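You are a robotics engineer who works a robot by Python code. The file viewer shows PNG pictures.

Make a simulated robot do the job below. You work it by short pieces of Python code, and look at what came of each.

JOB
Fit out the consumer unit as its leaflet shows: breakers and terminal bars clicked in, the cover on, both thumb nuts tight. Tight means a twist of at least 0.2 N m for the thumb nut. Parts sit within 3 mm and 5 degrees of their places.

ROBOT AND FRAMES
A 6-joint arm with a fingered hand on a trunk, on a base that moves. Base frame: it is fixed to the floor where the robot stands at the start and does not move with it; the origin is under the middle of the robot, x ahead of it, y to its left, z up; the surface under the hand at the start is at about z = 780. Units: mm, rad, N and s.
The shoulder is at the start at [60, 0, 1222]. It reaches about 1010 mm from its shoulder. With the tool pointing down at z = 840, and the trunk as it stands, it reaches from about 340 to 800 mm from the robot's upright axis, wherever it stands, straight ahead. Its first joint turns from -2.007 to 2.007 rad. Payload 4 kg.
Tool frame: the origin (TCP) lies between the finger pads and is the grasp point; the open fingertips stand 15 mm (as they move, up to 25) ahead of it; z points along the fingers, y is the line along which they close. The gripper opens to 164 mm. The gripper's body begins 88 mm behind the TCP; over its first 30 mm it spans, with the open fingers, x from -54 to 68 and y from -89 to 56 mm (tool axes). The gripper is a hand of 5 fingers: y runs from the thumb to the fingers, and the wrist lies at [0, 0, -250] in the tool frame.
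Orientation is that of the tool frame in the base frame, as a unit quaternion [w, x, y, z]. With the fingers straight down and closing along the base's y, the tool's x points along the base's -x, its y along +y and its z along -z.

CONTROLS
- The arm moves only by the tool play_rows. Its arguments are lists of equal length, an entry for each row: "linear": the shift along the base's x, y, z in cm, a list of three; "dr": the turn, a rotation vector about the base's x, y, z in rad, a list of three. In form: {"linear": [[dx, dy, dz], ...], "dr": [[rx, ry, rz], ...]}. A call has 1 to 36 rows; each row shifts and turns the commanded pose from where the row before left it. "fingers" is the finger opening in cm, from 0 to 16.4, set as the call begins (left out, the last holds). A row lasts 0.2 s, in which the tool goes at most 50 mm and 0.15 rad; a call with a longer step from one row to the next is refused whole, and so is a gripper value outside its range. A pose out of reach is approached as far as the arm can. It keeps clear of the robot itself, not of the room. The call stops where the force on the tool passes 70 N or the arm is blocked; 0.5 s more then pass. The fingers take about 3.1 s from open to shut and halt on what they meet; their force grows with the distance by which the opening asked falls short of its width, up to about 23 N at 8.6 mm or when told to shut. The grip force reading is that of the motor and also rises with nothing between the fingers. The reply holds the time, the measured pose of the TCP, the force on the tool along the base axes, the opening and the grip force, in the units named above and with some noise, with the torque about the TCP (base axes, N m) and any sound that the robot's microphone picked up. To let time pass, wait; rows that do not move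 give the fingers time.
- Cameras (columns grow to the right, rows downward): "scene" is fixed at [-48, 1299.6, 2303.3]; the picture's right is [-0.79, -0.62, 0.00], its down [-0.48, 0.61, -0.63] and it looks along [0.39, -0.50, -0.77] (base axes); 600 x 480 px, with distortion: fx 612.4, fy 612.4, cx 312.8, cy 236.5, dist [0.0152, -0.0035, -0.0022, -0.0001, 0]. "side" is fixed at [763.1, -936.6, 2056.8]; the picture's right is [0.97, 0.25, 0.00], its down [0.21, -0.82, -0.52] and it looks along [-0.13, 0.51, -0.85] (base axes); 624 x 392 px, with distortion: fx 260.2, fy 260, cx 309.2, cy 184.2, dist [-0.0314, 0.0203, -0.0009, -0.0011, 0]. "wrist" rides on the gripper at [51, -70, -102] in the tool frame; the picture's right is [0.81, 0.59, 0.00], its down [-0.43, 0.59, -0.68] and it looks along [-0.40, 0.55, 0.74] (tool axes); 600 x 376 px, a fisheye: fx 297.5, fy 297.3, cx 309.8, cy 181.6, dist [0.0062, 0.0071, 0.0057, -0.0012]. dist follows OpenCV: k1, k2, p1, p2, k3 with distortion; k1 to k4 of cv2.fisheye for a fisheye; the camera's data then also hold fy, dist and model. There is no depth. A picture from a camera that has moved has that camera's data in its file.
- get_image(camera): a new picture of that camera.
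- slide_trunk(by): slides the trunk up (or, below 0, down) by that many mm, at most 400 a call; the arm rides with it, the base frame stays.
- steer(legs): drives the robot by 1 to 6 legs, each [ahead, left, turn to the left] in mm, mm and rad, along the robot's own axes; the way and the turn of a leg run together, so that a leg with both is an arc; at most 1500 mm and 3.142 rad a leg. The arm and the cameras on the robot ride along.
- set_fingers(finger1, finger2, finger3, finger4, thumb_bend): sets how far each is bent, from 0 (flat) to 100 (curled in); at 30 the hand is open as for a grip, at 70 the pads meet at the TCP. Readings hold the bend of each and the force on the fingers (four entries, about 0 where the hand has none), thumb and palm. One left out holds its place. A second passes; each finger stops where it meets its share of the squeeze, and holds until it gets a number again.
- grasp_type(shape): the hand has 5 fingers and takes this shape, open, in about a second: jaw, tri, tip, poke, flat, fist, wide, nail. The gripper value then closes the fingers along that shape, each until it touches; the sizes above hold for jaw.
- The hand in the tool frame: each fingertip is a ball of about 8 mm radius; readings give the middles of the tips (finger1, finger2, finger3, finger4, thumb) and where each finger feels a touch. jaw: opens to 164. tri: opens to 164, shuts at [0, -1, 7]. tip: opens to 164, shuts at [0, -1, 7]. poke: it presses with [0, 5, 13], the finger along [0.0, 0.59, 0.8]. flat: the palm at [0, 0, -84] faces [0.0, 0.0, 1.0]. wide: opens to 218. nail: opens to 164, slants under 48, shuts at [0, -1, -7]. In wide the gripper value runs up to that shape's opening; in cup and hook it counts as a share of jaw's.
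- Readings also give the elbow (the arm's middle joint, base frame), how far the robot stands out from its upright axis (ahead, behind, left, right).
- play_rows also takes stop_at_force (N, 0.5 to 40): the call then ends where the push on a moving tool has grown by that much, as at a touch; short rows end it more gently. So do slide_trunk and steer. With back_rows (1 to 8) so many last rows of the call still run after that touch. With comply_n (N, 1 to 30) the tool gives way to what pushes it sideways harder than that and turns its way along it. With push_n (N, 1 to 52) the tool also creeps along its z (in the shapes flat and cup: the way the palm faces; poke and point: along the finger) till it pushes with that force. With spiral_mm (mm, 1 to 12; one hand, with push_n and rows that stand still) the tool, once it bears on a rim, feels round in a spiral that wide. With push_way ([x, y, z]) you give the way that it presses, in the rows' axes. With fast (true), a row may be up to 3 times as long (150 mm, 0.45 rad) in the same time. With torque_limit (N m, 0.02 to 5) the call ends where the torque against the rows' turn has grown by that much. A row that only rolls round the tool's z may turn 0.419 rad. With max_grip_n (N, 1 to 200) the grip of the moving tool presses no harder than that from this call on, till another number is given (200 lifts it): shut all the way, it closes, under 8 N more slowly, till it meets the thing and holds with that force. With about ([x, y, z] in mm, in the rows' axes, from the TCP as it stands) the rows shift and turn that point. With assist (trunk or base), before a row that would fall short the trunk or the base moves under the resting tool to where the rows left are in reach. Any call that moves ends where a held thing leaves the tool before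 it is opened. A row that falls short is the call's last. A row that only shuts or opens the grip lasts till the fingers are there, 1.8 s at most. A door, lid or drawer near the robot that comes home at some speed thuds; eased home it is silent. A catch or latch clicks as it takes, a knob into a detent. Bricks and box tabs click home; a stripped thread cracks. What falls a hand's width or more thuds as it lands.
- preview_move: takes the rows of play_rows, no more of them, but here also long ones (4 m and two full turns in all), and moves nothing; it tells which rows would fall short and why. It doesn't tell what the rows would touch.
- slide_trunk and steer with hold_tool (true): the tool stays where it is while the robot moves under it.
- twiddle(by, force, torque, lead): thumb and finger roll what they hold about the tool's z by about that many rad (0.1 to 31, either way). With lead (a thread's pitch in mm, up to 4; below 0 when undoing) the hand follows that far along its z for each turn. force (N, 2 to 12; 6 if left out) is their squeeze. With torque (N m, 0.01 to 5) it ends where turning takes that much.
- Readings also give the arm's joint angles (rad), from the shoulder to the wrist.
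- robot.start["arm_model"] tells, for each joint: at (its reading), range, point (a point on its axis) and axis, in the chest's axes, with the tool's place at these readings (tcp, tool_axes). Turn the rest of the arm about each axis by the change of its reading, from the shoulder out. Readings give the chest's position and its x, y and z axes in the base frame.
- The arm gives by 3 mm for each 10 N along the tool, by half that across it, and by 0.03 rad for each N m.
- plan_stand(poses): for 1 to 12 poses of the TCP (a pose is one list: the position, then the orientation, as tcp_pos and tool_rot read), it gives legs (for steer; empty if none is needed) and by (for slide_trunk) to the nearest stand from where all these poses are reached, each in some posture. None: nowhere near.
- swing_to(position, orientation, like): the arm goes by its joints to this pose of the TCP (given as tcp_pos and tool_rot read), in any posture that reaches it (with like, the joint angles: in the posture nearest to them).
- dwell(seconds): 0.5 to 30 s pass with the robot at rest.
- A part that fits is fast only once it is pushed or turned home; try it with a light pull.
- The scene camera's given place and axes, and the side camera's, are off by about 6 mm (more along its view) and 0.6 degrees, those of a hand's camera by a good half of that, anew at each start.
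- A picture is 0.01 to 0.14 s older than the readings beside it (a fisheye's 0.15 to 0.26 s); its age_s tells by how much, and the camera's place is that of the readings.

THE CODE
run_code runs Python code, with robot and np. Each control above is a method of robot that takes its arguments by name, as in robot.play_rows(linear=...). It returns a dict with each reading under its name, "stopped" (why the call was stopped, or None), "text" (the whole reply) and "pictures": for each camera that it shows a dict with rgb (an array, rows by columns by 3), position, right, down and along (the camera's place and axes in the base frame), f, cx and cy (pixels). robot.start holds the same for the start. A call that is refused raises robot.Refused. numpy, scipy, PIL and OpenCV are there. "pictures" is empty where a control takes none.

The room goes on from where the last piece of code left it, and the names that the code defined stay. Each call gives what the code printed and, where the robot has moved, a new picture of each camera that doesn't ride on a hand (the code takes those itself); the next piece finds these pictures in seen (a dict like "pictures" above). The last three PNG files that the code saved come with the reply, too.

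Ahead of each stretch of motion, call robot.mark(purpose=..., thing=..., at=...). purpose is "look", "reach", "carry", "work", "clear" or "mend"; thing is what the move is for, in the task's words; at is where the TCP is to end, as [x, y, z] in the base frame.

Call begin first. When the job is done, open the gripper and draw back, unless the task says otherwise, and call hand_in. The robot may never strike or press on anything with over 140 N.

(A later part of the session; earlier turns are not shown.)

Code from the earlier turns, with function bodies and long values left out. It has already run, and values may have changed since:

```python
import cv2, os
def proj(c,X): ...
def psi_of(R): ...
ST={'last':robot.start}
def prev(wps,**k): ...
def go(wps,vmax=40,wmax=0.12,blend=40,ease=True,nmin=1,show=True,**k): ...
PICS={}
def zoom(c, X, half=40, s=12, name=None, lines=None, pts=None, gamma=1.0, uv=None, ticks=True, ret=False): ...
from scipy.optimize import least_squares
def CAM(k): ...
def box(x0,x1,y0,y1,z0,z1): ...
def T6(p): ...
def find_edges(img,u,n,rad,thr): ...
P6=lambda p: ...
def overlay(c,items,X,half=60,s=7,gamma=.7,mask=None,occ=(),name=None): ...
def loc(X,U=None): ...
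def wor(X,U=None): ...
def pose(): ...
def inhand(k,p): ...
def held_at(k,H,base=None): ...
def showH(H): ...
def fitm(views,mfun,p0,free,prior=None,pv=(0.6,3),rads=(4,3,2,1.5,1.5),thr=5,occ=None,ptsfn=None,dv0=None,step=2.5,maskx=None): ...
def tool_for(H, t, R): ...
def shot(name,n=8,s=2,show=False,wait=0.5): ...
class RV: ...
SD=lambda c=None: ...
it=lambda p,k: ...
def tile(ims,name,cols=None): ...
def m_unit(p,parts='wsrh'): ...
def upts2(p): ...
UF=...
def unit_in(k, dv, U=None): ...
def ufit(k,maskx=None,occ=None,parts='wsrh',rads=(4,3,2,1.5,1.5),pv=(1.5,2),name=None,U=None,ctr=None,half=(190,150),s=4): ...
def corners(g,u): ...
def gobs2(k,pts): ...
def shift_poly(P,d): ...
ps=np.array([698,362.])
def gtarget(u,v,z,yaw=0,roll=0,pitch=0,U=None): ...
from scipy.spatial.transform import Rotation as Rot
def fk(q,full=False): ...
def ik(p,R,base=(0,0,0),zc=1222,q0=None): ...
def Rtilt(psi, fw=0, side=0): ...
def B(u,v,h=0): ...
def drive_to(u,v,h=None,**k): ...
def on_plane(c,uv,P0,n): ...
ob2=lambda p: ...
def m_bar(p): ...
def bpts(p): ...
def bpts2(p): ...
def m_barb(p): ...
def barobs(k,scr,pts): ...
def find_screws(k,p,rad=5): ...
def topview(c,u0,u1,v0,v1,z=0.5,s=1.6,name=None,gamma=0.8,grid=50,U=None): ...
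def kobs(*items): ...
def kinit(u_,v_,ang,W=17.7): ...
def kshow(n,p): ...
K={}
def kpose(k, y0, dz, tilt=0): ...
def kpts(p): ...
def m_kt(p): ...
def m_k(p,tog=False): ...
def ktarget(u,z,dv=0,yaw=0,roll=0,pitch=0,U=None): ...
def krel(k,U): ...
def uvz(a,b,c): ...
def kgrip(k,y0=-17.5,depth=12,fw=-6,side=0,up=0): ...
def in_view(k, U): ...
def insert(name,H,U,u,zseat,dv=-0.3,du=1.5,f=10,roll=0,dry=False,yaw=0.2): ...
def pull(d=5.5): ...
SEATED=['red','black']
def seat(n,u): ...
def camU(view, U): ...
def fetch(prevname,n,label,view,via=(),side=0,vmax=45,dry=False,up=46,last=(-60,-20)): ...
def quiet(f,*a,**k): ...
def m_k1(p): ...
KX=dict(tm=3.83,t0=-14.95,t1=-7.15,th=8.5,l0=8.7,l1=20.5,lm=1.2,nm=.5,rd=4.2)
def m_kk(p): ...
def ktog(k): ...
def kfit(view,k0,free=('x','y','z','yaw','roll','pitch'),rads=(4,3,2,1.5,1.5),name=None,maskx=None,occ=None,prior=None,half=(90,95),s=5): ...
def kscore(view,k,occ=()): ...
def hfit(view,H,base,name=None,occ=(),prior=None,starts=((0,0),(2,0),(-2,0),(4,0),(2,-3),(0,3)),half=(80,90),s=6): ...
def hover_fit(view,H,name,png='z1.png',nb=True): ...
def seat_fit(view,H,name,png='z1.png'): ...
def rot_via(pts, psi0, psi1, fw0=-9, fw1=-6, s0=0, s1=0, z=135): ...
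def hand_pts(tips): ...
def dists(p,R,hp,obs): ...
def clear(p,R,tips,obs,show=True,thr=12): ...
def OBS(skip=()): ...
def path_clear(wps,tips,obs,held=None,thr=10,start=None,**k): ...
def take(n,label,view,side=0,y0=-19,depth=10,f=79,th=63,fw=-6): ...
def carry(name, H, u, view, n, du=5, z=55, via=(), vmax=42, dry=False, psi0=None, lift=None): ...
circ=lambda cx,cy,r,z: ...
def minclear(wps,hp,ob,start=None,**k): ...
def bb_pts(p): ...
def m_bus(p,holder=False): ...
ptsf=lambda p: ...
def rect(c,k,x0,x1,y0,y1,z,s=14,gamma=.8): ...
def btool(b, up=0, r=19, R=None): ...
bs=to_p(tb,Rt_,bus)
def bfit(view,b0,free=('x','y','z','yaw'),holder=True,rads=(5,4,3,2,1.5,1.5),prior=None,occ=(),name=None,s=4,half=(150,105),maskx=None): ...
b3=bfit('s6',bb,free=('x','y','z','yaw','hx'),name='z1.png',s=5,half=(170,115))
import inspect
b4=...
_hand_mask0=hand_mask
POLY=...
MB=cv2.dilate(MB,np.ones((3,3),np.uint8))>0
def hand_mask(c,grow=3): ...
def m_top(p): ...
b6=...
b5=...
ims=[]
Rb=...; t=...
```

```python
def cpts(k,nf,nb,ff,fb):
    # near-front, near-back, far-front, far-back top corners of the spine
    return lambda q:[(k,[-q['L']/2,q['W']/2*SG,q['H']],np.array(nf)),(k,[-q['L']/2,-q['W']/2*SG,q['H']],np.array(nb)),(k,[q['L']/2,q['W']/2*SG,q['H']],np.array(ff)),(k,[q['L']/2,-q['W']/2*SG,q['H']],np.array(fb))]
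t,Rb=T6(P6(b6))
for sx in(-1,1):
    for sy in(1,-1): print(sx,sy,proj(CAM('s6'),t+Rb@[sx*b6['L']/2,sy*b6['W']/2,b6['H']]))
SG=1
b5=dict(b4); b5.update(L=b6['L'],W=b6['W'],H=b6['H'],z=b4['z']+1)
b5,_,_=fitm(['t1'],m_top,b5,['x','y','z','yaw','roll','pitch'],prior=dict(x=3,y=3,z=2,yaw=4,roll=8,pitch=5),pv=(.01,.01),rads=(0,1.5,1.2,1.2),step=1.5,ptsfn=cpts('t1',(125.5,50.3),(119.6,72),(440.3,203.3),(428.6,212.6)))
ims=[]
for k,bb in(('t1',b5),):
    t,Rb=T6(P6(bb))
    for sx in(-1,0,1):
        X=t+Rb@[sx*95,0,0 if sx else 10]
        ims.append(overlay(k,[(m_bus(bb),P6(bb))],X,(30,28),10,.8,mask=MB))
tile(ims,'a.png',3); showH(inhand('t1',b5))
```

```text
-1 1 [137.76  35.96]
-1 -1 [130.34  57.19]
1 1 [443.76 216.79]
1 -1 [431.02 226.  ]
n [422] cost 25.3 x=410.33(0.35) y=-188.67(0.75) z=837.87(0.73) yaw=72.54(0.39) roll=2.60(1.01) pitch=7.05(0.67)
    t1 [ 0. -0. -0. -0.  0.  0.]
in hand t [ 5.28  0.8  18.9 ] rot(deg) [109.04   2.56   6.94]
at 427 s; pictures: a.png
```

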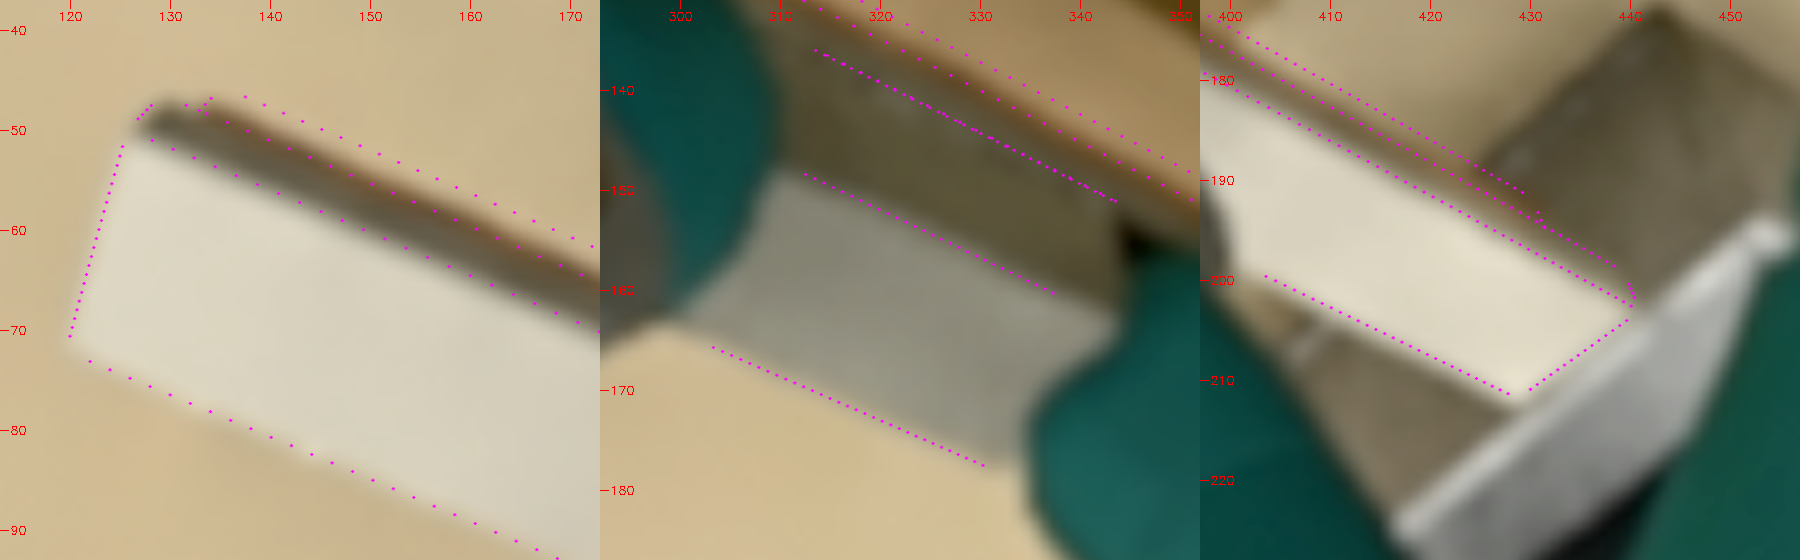

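```python
def m_faces(p):
    return [box(-p['L']/2,p['L']/2,-p['W']/2,p['W']/2,p['H']-.02,p['H']),box(-p['l']/2,p['l']/2,-p['w']/2,p['w']/2,p['H']+p['h']-.02,p['H']+p['h'])]
MB2=MB.copy(); mm=MB.astype(np.uint8); cv2.fillPoly(mm,[np.array([(300,120),(360,140),(345,155),(306,142)],np.int32)],1); MB=mm>0
b6,_,_=fitm(['s6'],m_faces,b6,['x','y','yaw','L','W','h','w'],prior=dict(x=3,y=3,yaw=2,L=3,W=1,h=1,w=1),pv=(.01,.01),rads=(2,1.5,1.2),step=1.5)
b5.update({k:b6[k] for k in('L','W','h','w')})
b5,_,_=fitm(['t1'],m_faces,b5,['x','y','z','yaw','roll','pitch'],prior=dict(x=3,y=3,z=2,yaw=4,roll=8,pitch=5),pv=(.01,.01),rads=(2,1.5,1.2,1.2),step=1.5)
ims=[]
for k,bb in(('s6',b6),('t1',b5)):
    t,Rb=T6(P6(bb))
    for sx in(-1,0,1):
        X=t+Rb@[sx*95,0,0 if sx else 10]
        ims.append(overlay(k,[(m_bus(bb),P6(bb))],X,(30,28),10,.8,mask=MB))
tile(ims,'a.png',3); showH(inhand('s6',b6)); showH(inhand('t1',b5))
```

```text
n [] cost 0.0 x=409.35(3.00) y=-189.89(3.00) yaw=71.79(2.00) L=207.21(3.00) W=11.65(1.00) h=10.04(1.00) w=11.56(1.00)
    s6 [0. 0. 0. 0. 0. 0.]
n [] cost 0.0 x=410.33(3.00) y=-188.67(3.00) z=837.87(2.00) yaw=72.54(4.00) roll=2.60(8.00) pitch=7.05(5.00)
    t1 [0. 0. 0. 0. 0. 0.]
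in hand t [ 4.73  0.16 19.37] rot(deg) [108.14  -0.    -0.02]
in hand t [ 5.28  0.8  18.9 ] rot(deg) [109.04   2.56   6.94]
at 427 s; pictures: a.png
```

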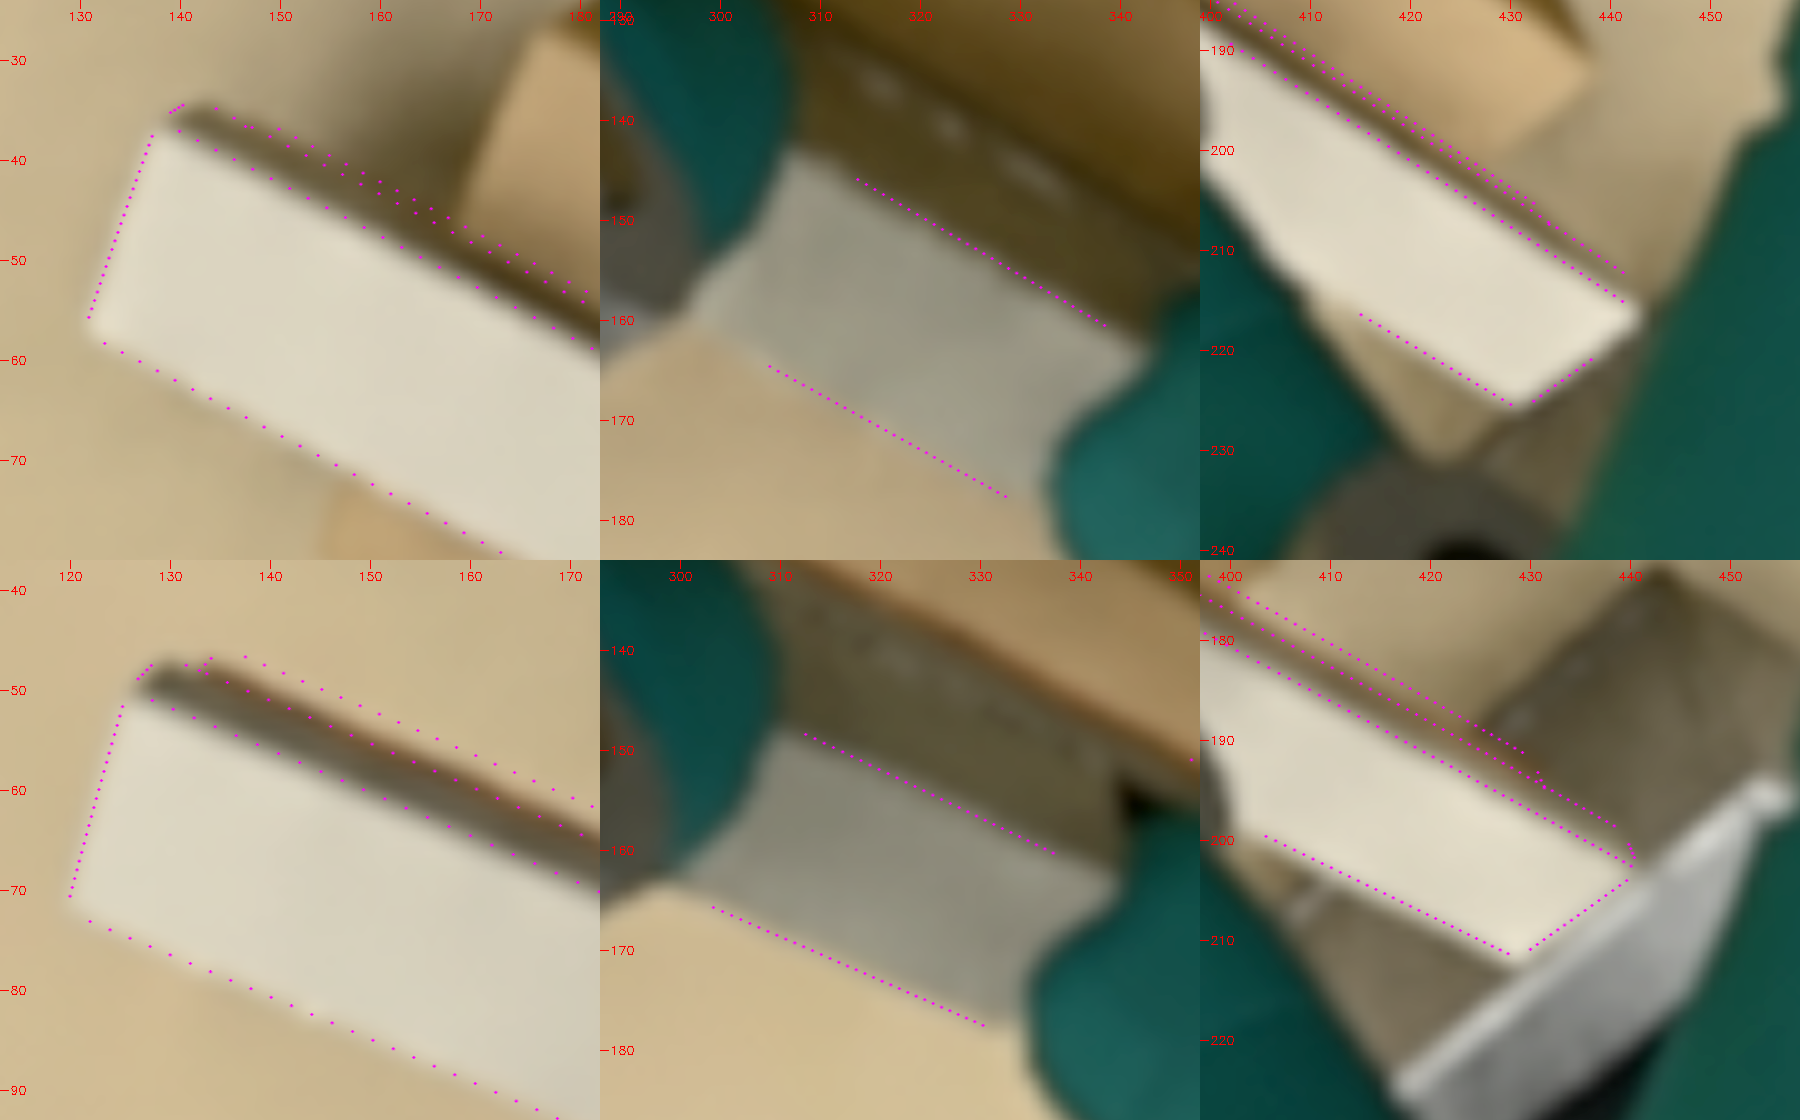

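```python
from scipy.ndimage import map_coordinates
def segfit(c,segfn,p0,free,prior,rads=(2.5,1.5,1.2),mask=None,step=2.0,verbose=True,minthr=3):
    c=CAM(c); im=c['rgb'].astype(np.float32); p=dict(p0); pi=dict(p0)
    for rad in rads:
        S=np.array(segfn(p),float); t,R=T6(P6(p)); D=[]
        for i,(A,B_) in enumerate(S):
            n_=max(3,int(np.linalg.norm(B_-A)/step)); fr=(np.arange(n_)+.5)/n_; fr=fr[(fr*np.linalg.norm(B_-A)>1.2)&((1-fr)*np.linalg.norm(B_-A)>1.2)]
            X=(A+fr[:,None]*(B_-A))@R.T+t; u=proj(c,X); u2=proj(c,X+R@(B_-A)*1e-3); d=u2-u; d/=np.linalg.norm(d,axis=1)[:,None]; n=np.c_[-d[:,1],d[:,0]]
            ok=(u[:,0]>4)&(u[:,0]<im.shape[1]-5)&(u[:,1]>4)&(u[:,1]<im.shape[0]-5)
            if mask is not None: ok&=~mask[np.clip(u[:,1].round().astype(int),0,375),np.clip(u[:,0].round().astype(int),0,599)]
            if not ok.any(): continue
            fr,u,n=fr[ok],u[ok],n[ok]
            k,off,g=find_edges(im,u,n,rad,minthr)
            if k.any(): D.append((i,fr[k],(u+off[:,None]*n)[k],n[k],np.clip(g[k]/20,.25,1)**.5))
        def f(x,split=False):
            q=dict(p); q.update(zip(free,x)); t,R=T6(P6(q)); S=np.array(segfn(q),float); r=[]
            for i,fr,u,n,w in D: r.append(((proj(c,(S[i,0]+fr[:,None]*(S[i,1]-S[i,0]))@R.T+t)-u)*n).sum(1)*(1 if split else w))
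            if split: return [(d[0],len(a),round(float(np.median(a)),2)) for d,a in zip(D,r)]
            r=np.concatenate(r); s_=max(.35,rad*.25); r=np.sign(r)*s_*np.sqrt(np.log1p((r/s_)**2))*1.5
            return np.r_[r,[(q[k]-pi[k])/prior[k] for k in free]]
        sol=least_squares(f,[p[k] for k in free],max_nfev=20); p.update(zip(free,map(float,sol.x)))
    sd=np.sqrt(np.diag(np.linalg.pinv(sol.jac.T@sol.jac)))
    if verbose: print('cost %.1f'%(2*sol.cost),' '.join('%s=%.2f(%.2f)'%(k,p[k],sd[i]) for i,k in enumerate(free)),f(sol.x,True))
    return p
def s_bus(p):
    L,W,H,l,w,h=p['L']/2,p['W']/2,p['H'],p['l']/2,p['w']/2,p['H']+p['h']
    return [[(-L,W,H),(-l-8,W,H)],[(l+8,W,H),(L,W,H)],[(-L,-W,H),(-l-8,-W,H)],[(l+8,-W,H),(L,-W,H)],[(-L,-W,H),(-L,W,H)],[(L,-W,H),(L,W,H)],[(-l,w,h),(l,w,h)],[(-l,-w,h),(l,-w,h)]]
b6=segfit('s6',s_bus,b6,['x','y','yaw','L','W','h','w'],dict(x=3,y=3,yaw=2,L=3,W=1,h=1,w=1),mask=MB)
b5.update({k:b6[k] for k in('L','W','h','w')})
FB=['x','y','z','yaw','roll','pitch']; PB=dict(x=3,y=3,z=2,yaw=4,roll=8,pitch=5)
b5=segfit('t1',s_bus,b5,FB,PB,mask=MB)
b6b=segfit('s6',s_bus,b6,FB,PB,mask=MB)
def bshow(k,bb,name='a.png'):
    t,Rb=T6(P6(bb)); tile([overlay(k,[(m_bus(bb),P6(bb))],t+Rb@[sx*95,0,0 if sx else 10],(30,28),10,.8,mask=MB) for sx in(-1,0,1)],name,3)
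bshow('t1',b5); showH(inhand('s6',b6)); showH(inhand('t1',b5))
```

```text
cost 5.9 x=409.34(0.10) y=-189.93(0.28) yaw=71.79(0.04) L=207.18(0.59) W=11.62(0.09) h=10.03(0.29) w=11.18(0.33) [(0, 38, -0.04), (1, 21, 0.06), (2, 36, 0.03), (3, 9, -0.18), (4, 3, 0.02), (5, 2, 0.0), (6, 7, -0.09), (7, 7, 0.02)]
cost 8.9 x=410.86(0.26) y=-189.60(0.57) z=837.19(0.54) yaw=72.94(0.29) roll=0.67(0.65) pitch=6.27(0.49) [(0, 36, -0.03), (1, 28, 0.16), (2, 26, 0.1), (3, 14, -0.21), (4, 3, -0.03), (5, 3, 0.11), (6, 8, -0.05), (7, 8, -0.24)]
cost 5.3 x=409.39(0.22) y=-190.18(0.65) z=799.22(0.57) yaw=71.91(0.30) roll=-0.07(0.69) pitch=-0.22(0.55) [(0, 38, 0.01), (1, 21, 0.03), (2, 36, 0.01), (3, 9, -0.13), (4, 3, 0.01), (5, 2, 0.08), (6, 7, -0.07), (7, 6, -0.14)]
in hand t [ 4.72  0.12 19.37] rot(deg) [108.14  -0.    -0.02]
in hand t [ 4.3   0.37 19.58] rot(deg) [109.43   0.64   6.17]
at 427 s; pictures: a.png
```

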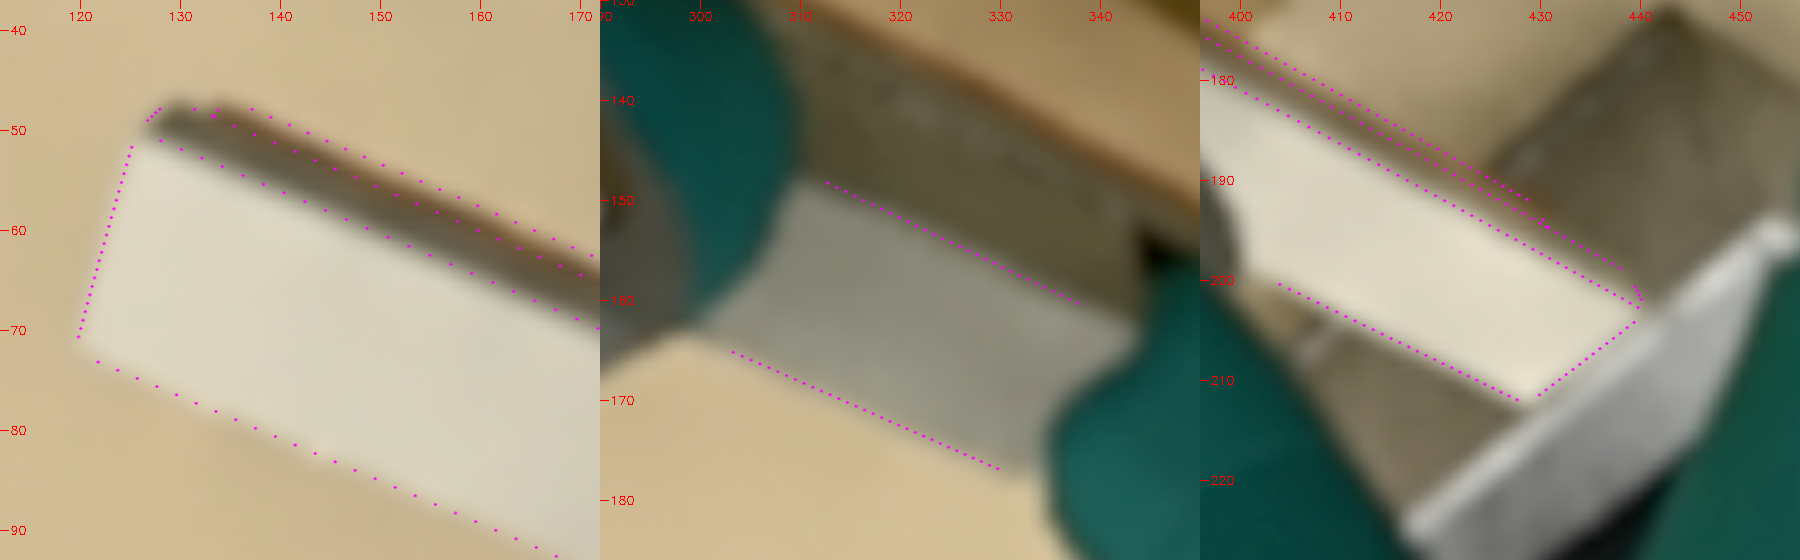

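```python
H5=inhand('t1',b5)
def bseat(up=0,u=0,v=-43.2,pitch=0,U=None,dyaw=0,roll=0):
    U=U or UF; t=wor([u,v,57.7+up],U); return dict(b5,x=t[0],y=t[1],z=t[2],yaw=bs['yaw']+(U['yaw']-UF['yaw'])+dyaw,roll=roll,pitch=pitch)
ph,Rh=tool_for(H5,*T6(P6(bseat(18))))
p0_,R0_=pose(); print(ph,psi_of(Rh),Rh[:,2],loc(ph,UF),loc(p0_,UF))
tips=ST['last']['fingertips']
pts=bb_pts if not callable(bb_pts) else bb_pts(b5)
print(np.shape(pts))
pm=wor([200,-66,104],UF)
wps=[(pm,rot_via(R0_,Rh,0.4) if False else Rot.from_rotvec(Rot.from_matrix(Rh@R0_.T).as_rotvec()*0.45).as_matrix()@R0_),(wor([40,-48,106],UF),Rh),(ph,Rh)]
path_clear(wps,tips,OBS(),held=(H5,pts),thr=25,vmax=25,blend=40)
ps,Rs=tool_for(H5,*T6(P6(bseat(0)))); clear(ps,Rs,tips,OBS(),thr=25)
prev(wps)
```

```text
[521.54  75.75 874.82] -33.6694424397999 [ 0.04  0.1  -0.99] [  3.87 -39.48  95.02] [290.2  -77.83  76.96]
()
Traceback (most recent call last):
  File "code282", line 11, in <module>
    path_clear(wps,tips,OBS(),held=(H5,pts),thr=25,vmax=25,blend=40)
    ~~~~~~~~~~^^^^^^^^^^^^^^^^^^^^^^^^^^^^^^^^^^^^^^^^^^^^^^^^^^^^^^
  File "code209", line 26, in path_clear
    H_,pts_=held; hp=np.r_[hp,[(7,*(H_[0]+H_[1]@np.array(q,float)),0) for q in pts_]]
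                                                ~~~~~~~~^^^^^^^^^
ValueError: could not convert string to float: 'sLF'
at 427 s; pictures: none, as the robot has not moved
```

```python
bpts=[(x,y,z) for x in np.linspace(-103.6,103.6,22) for y,z in((5.8,0),(-5.8,0),(0,-10.3),(5.8,3.7),(-5.8,3.7))]
path_clear(wps,tips,OBS(),held=(H5,bpts),thr=25,vmax=25,blend=40)
ps,Rs=tool_for(H5,*T6(P6(bseat(0)))); clear(ps,Rs,tips,OBS(),thr=25)
prev(wps)
```

```text
path: [('yellow', 'f2', 17.7, 11), ('yellow', 'th', 7.3, 13), ('yellow', 'held', 7.4, 13), ('blue', 'f2', 20.5, 10), ('blue', 'th', 13.0, 12), ('blue', 'held', 7.4, 13), ('greenB', 'f2', 23.4, 9), ('greenB', 'th', 17.7, 11), ('greenB', 'held', 7.4, 13), ('red', 'held', 7.4, 13), ('black', 'f2', 16.1, 13), ('black', 'held', 7.4, 13), ('greenA', 'f2', 7.4, 13), ('greenA', 'held', 7.4, 13), ('orange1', 'f2', 24.8, 9), ('orange1', 'th', 20.4, 10), ('orange1', 'held', 7.4, 13), ('orange2', 'f2', 7.4, 13), ('orange2', 'th', 15.5, 13), ('orange2', 'held', 7.4, 13), ('orange3', 'f2', 13.0, 12), ('orange3', 'th', 7.2, 13), ('orange3', 'held', 7.4, 13), ('purple', 'th', 23.5, 9), ('purple', 'held', 7.4, 13), ('unit', 'held', 12.0, 13), ('misc', 'f2', 16.2, 0), ('misc', 'th', 19.0, 0), ('misc', 'held', 0.0, 0)] of 14
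clear: [('yellow', 'th', 3.5), ('blue', 'th', 10.5), ('greenB', 'f4', 23.0), ('greenB', 'th', 18.5), ('black', 'f2', 12.0), ('greenA', 'f2', 4.5), ('orange1', 'f4', 22.7), ('orange2', 'f2', 4.5), ('orange2', 'th', 12.8), ('orange3', 'f2', 14.1), ('orange3', 'th', 3.5)]
9 rows: every row is in reach
fingertips at the last pose, as now bent (base frame): [[408.0, 106.0, 884.0], [521.0, 98.0, 868.0], [631.0, 115.0, 893.0], [594.0, -17.0, 878.0], [513.0, 64.0, 867.0]]
at 427 s; pictures: scene, side
```

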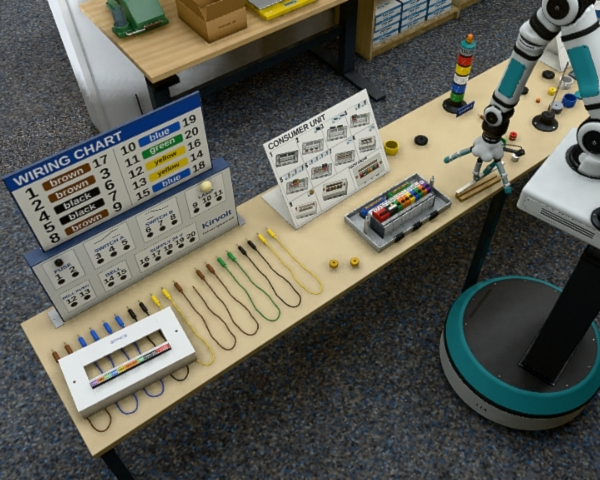

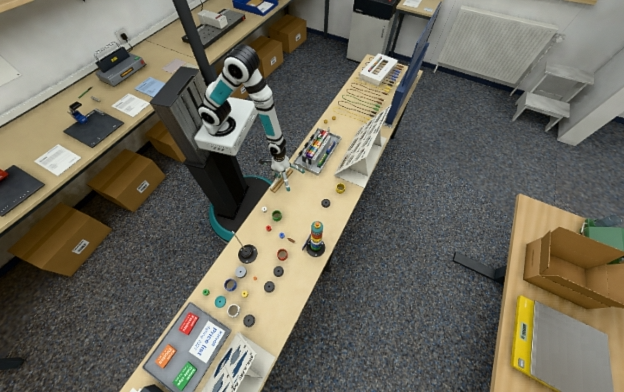

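```python
Rm=lambda f:Rot.from_rotvec(Rot.from_matrix(Rh@R0_.T).as_rotvec()*f).as_matrix()@R0_
wps=[(wor([255,-75,108],UF),Rm(.35)),(wor([130,-58,112],UF),Rh),(wor([30,-45,108],UF),Rh),(ph,Rh)]
path_clear(wps,tips,OBS(),held=(H5,bpts),thr=12,vmax=24,blend=40)
robot.mark(purpose='carry',thing='busbar',at=[float(x) for x in ph])
go(wps,vmax=24,wmax=0.06,blend=40)
c=shot('t2',show=True)
print(ST['last']['fingertips'],ST['last']['finger_forces'] if 'finger_forces' in ST['last'] else '')
```

```text
path: [('yellow', 'th', 7.3, 14), ('yellow', 'held', 7.4, 14), ('blue', 'held', 7.4, 14), ('greenB', 'held', 7.4, 14), ('red', 'held', 7.4, 14), ('black', 'held', 7.4, 14), ('greenA', 'f2', 7.4, 14), ('greenA', 'held', 7.5, 14), ('orange1', 'held', 7.4, 14), ('orange2', 'f2', 7.4, 14), ('orange2', 'held', 7.4, 14), ('orange3', 'th', 7.2, 14), ('orange3', 'held', 7.4, 14), ('purple', 'held', 7.4, 14), ('unit', 'held', 12.0, 14), ('misc', 'held', 0.0, 0)] of 15
t 430.1 tcp [521.3  74.2 874.9] psi -33.6 z [ 0.04  0.1  -0.99] F [ 0.1  0.4 -1.1] M [ 0.02 -0.03 -0.04] open 99.5 grip 8.4 ff [0.0, 8.7, 0.0, 0.1, 8.7, 0.0] stop None
   >> touch: [-, [9.7, 12.7, 7.7], -, -, [2.5, -9.6, 7.2]] | joints allow a turn about the tool's z of: [3.665, -2.269]
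t 430.6 tcp [521.4  74.  875.1] psi -33.6 z [ 0.04  0.1  -0.99] F [0.2 0.3 0. ] M [-0.01 -0.02  0.  ] open 99.5 grip 8.8 ff [0.0, 8.7, 0.0, 0.0, 8.8, 0.1] stop None
   >> mean force: [0.03, 0.07, -0.77] | touch: [-, [10.2, 12.8, 8.1], -, -, [2.0, -10.0, 7.4]]
t2 rest tcp [521.48  74.57 874.82] psi -33.64 z [ 38.8 100.4]
[[112.1, -35.6, -11.5], [11.2, 18.3, 9.1], [-69.0, 95.1, -9.8], [-111.4, -36.5, -10.1], [-0.3, -15.0, 6.3]]
at 431 s; pictures: scene, side, t2.png
```

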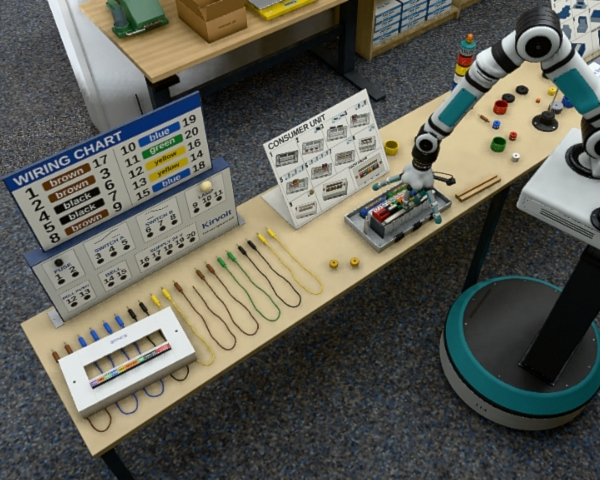

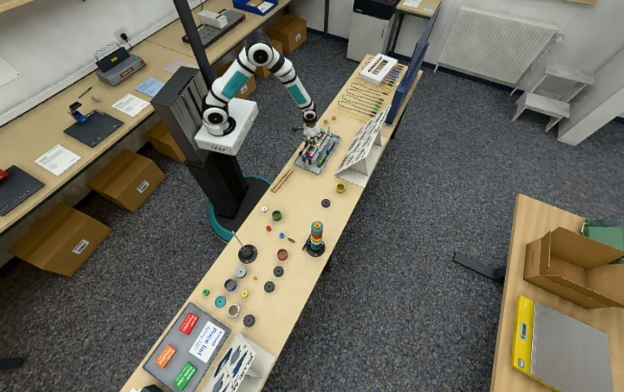

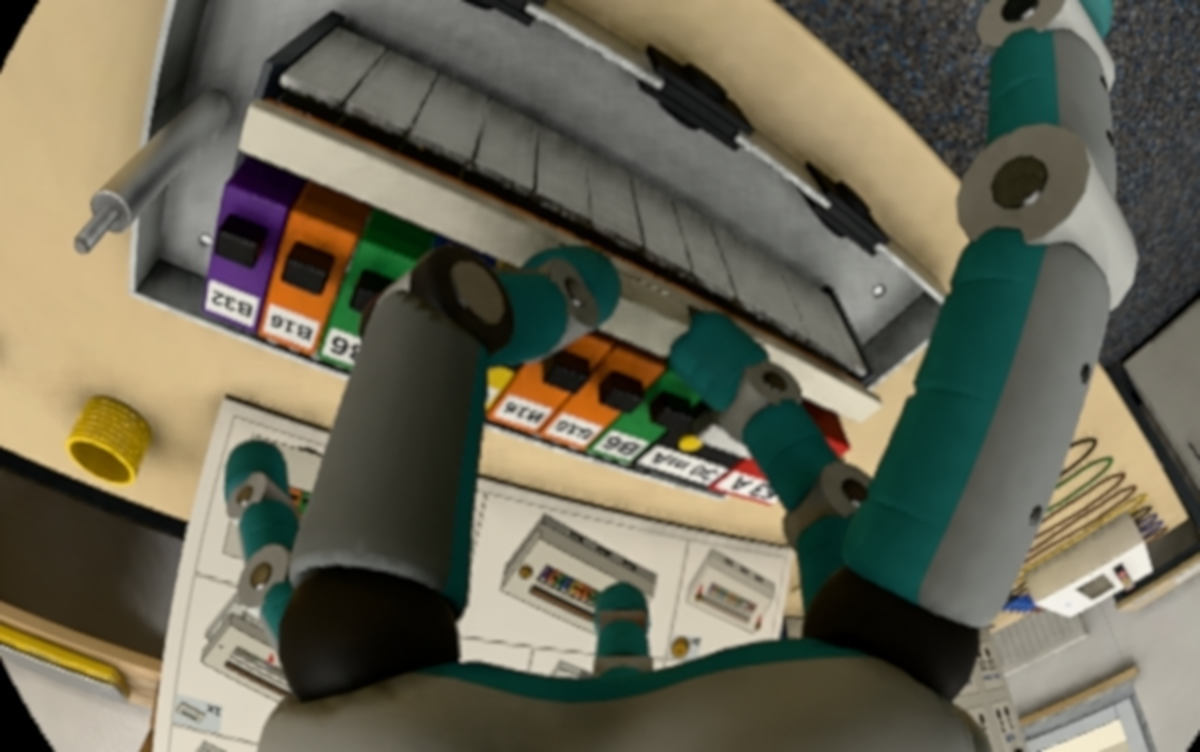

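```python
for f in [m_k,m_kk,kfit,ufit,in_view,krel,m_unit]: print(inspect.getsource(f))
print(SEATED); print(K[SEATED[0]] if isinstance(SEATED[0],str) else SEATED[0])
bt=segfit('t2',s_bus,held_at('t2',H5,b5),FB,PB,mask=MB); showH(inhand('t2',bt))
c=CAM('t2'); tile([zoom(c,None,(55,42),8,uv=(165,55),gamma=.7),zoom(c,None,(55,42),8,uv=(260,95),gamma=.7),zoom(c,None,(55,42),8,uv=(330,130),gamma=.7),zoom(c,None,(55,42),8,uv=(405,175),gamma=.7)],'a.png',2)
```

```text
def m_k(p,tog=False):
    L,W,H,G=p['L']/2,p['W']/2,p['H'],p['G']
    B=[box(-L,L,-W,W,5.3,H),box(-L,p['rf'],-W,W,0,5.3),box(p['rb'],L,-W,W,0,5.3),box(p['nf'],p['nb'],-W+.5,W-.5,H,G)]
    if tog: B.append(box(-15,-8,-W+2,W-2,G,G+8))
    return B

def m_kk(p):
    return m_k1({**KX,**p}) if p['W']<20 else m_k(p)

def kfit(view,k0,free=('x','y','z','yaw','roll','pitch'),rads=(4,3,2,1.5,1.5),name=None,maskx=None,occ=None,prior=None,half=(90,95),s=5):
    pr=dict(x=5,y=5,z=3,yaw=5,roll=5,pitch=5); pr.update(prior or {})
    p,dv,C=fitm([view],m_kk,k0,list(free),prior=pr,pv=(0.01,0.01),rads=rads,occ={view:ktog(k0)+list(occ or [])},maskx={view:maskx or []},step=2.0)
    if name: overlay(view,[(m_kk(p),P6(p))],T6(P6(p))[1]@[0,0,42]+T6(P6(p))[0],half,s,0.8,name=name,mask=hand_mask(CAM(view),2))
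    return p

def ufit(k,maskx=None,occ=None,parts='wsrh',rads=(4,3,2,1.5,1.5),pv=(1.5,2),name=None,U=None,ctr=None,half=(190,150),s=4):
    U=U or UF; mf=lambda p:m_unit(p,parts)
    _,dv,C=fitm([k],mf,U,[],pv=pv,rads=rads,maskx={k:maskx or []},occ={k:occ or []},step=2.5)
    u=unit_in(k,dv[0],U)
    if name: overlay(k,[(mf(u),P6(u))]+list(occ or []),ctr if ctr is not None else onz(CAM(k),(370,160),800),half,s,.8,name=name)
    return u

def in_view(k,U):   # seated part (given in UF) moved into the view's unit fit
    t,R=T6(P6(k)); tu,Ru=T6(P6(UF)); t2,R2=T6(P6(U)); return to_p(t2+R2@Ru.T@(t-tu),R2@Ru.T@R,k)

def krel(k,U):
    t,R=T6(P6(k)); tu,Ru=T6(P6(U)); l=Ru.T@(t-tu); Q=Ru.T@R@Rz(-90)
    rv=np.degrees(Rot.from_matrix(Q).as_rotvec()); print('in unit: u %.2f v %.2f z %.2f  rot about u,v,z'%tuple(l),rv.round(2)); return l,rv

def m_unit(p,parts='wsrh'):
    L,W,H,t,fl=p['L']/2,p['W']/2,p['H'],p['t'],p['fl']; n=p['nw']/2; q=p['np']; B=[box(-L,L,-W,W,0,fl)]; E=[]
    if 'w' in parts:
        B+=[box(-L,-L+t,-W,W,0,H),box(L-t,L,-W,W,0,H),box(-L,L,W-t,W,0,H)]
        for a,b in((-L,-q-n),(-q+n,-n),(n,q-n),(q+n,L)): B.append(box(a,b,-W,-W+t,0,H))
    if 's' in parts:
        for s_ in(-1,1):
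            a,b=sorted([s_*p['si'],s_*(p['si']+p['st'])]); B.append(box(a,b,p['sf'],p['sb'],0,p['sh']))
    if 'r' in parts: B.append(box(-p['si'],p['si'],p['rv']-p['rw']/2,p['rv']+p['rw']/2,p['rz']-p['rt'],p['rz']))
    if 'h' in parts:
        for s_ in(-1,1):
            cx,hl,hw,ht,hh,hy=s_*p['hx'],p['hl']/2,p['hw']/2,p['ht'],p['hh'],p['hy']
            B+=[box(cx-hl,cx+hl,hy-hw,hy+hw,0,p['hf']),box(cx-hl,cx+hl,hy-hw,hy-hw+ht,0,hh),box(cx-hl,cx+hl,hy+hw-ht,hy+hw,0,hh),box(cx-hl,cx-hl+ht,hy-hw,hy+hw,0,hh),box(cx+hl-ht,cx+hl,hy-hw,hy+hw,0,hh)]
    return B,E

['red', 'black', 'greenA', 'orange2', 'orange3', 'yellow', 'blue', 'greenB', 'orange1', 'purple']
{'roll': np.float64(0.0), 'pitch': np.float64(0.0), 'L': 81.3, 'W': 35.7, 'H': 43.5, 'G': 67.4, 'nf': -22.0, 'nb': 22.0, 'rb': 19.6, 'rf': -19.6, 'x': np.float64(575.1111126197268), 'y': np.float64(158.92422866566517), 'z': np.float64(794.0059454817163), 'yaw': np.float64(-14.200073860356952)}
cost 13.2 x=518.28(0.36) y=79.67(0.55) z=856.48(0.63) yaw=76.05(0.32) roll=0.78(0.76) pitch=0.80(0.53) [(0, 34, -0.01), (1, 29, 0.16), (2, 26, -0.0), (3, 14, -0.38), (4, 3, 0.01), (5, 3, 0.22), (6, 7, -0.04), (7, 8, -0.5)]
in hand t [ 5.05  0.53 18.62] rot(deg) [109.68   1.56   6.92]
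at 431 s; pictures: a.png
```

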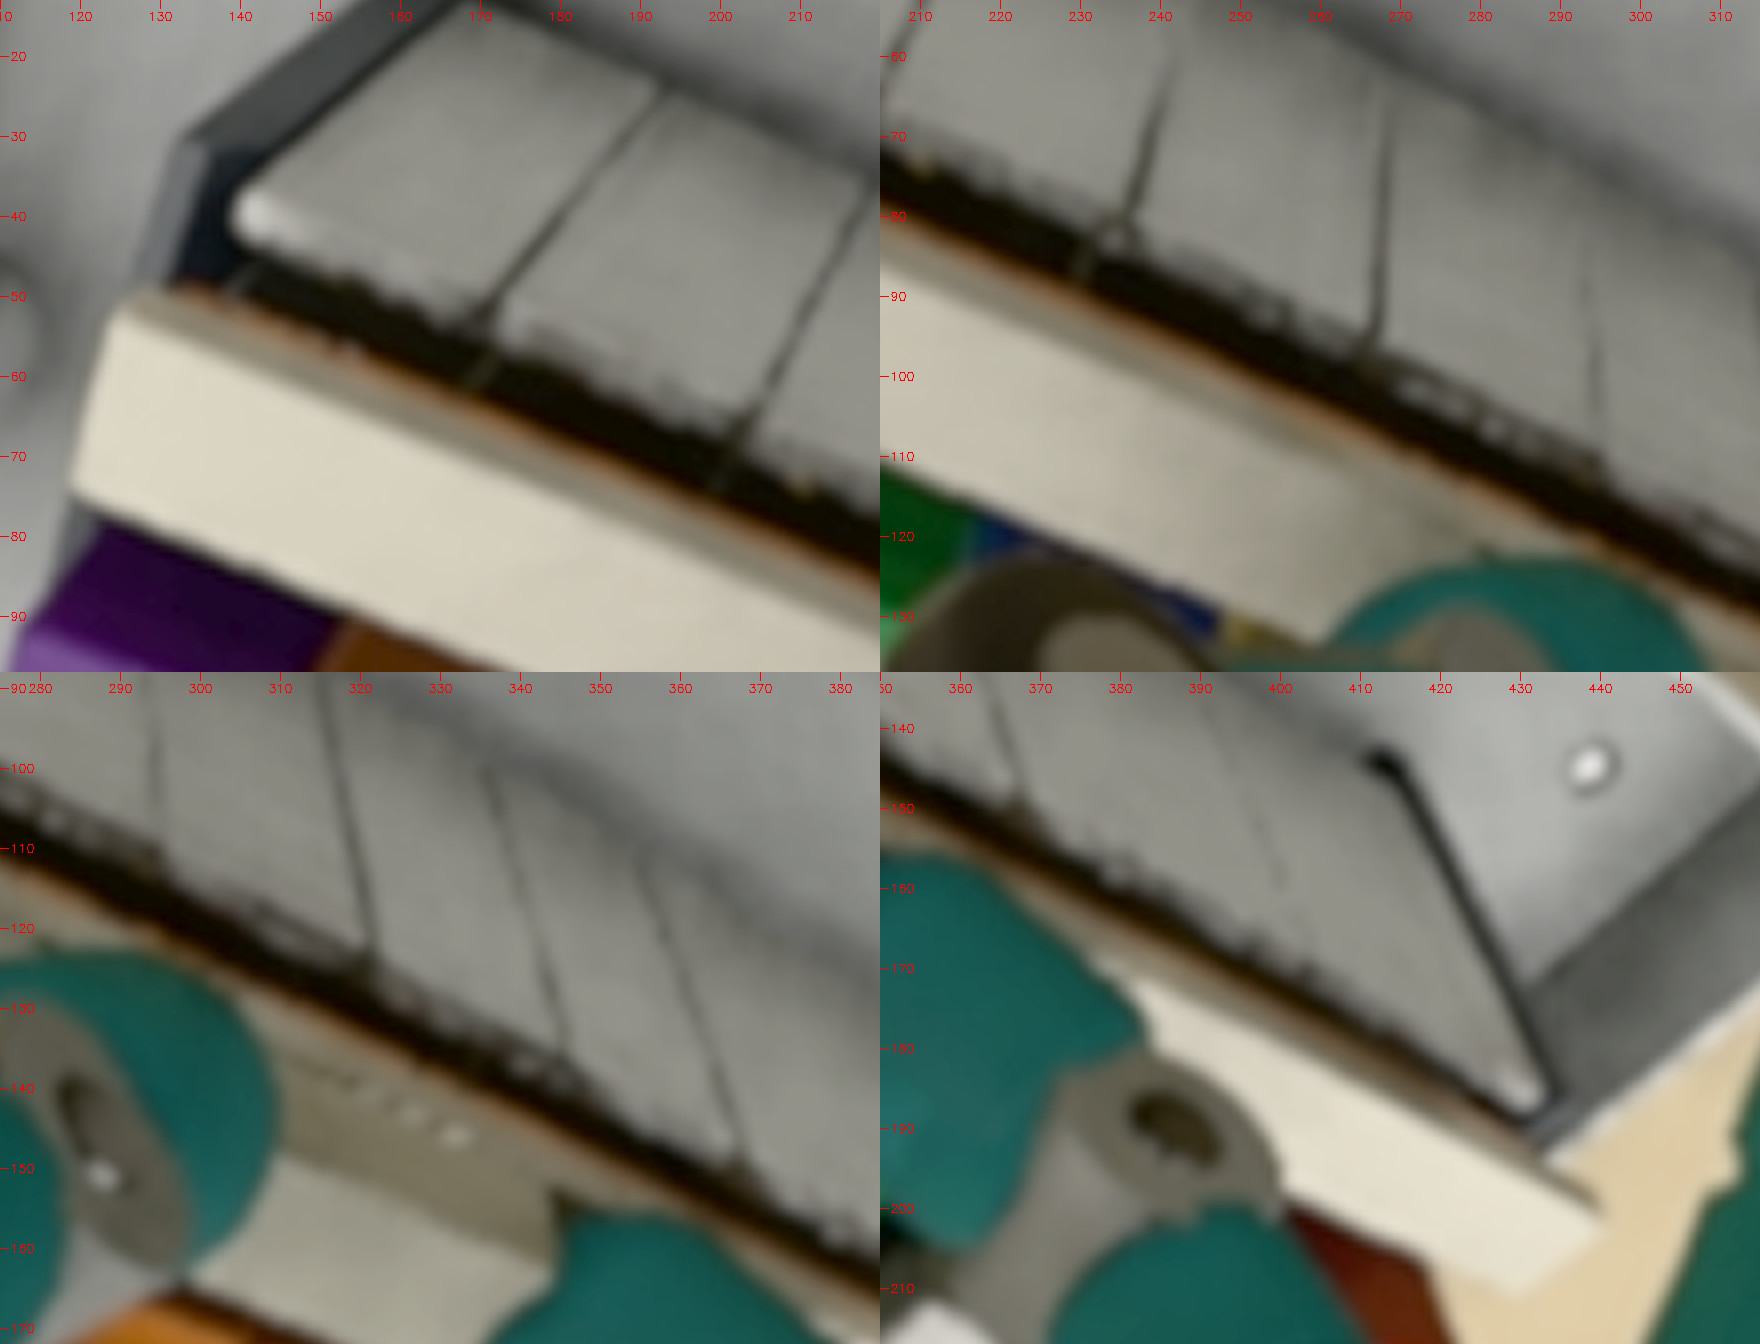

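```python
def occs(U,b): return [(m_k(in_view(K[n],U),True),P6(in_view(K[n],U))) for n in SEATED]+[(m_bus(b),P6(b))]
U2=ufit('t2',occ=occs(UF,bt),parts='wsr')
print({k:round(U2[k]-UF[k],2) for k in('x','y','z','yaw','roll','pitch')},{k:UF[k] for k in('sf','sb','sh','si','st')})
def s_row(p):
    f,sl,H,G=p['f'],p['sl'],p['Hs'],p['Gs']
    S=[[(-107,sl,H),(107,sl,H)],[(2,-7.95-22,G),(107,-7.95-22,G)],[(-70,-7.95-22,G),(-2,-7.95-22,G)],[(-100,-7.95+22,G),(107,-7.95+22,G)]]
    for u in(90,72,54,36,18,0,-18): S.append([(u,f,H-3),(u,f,H-30)])
    S+=[[(107.85,f,H-3),(107.85,f,H-30)],[(-107.85,f,H-3),(-107.85,f,H-30)]]
    return S
row=dict(U2); row.update(f=-7.95-40.65,sl=-45.95,Hs=57.7,Gs=81.6)
def drawsegs(k,segs,p,uv,half,s,name=None,gamma=.7):
    t,R=T6(P6(p)); return zoom(CAM(k),None,half,s,uv=uv,gamma=gamma,lines=[(t+R@np.array(a,float),t+R@np.array(b,float)) for a,b in segs],name=name,ret=True)
drawsegs('t2',s_row(row),row,(280,130),(185,130),5,'a.png');
```

```text
n [374] cost 22.7 
    t2 [-2.1  -0.94 -0.38 -0.33  0.93 -0.28]
{'x': np.float64(2.11), 'y': np.float64(1.16), 'z': np.float64(0.43), 'yaw': np.float64(0.05), 'roll': np.float64(0.0), 'pitch': np.float64(0.03)} {'sf': -48.89824501101213, 'sb': 11.991721247972997, 'sh': 54.469069059508755, 'si': 108.5363362945426, 'st': 4.911937674890678}
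at 431 s; pictures: a.png
```

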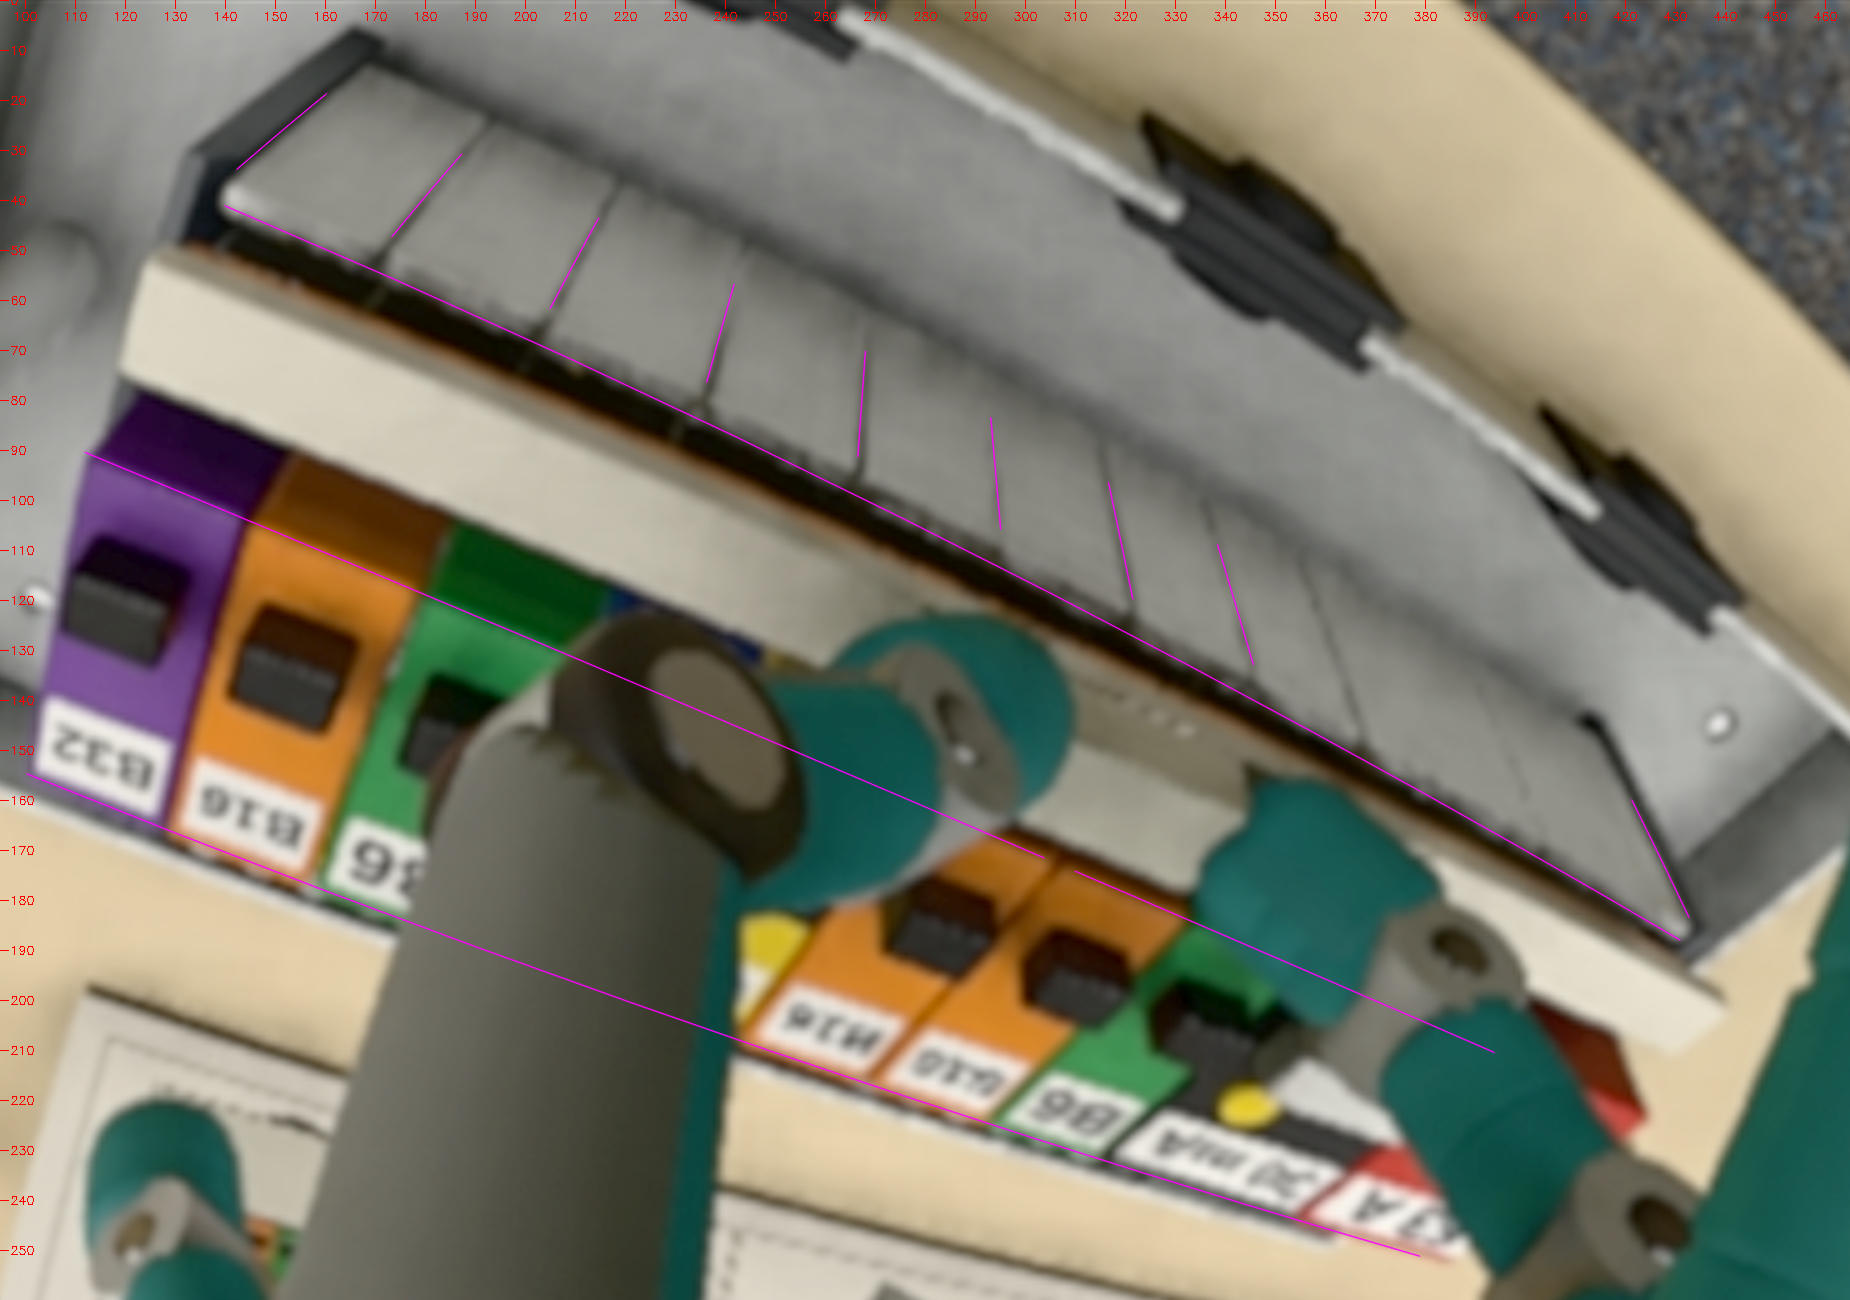

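```python
def bends(b,U):
    t,R=T6(P6(b)); tu,Ru=T6(P6(U)); o=[Ru.T@(t+R@[sx*103,0,-b['D']]-tu) for sx in(-1,0,1)]
    print('blade edge  R',o[0].round(2),' mid',o[1].round(2),' L',o[2].round(2),'roll %.1f'%b['roll']); return np.array(o)
bends(bt,U2); bends(held_at('t2',H5,b5),U2)
row2=segfit('t2',lambda p:s_row(p)[:1],row,['sl'],dict(sl=2),mask=MB)
print(KX)
```

```text
blade edge  R [105.57 -45.13  67.47]  mid [  2.58 -45.5   65.98]  L [-100.4   -45.87   64.49] roll 0.8
blade edge  R [105.75 -44.73  65.12]  mid [  2.75 -44.67  64.99]  L [-100.25  -44.61   64.86] roll -0.1
cost 21.0 sl=-45.85(0.07) [(0, 89, 0.05)]
{'tm': 3.83, 't0': -14.95, 't1': -7.15, 'th': 8.5, 'l0': 8.7, 'l1': 20.5, 'lm': 1.2, 'nm': 0.5, 'rd': 4.2}
at 431 s; pictures: none, as the robot has not moved
```

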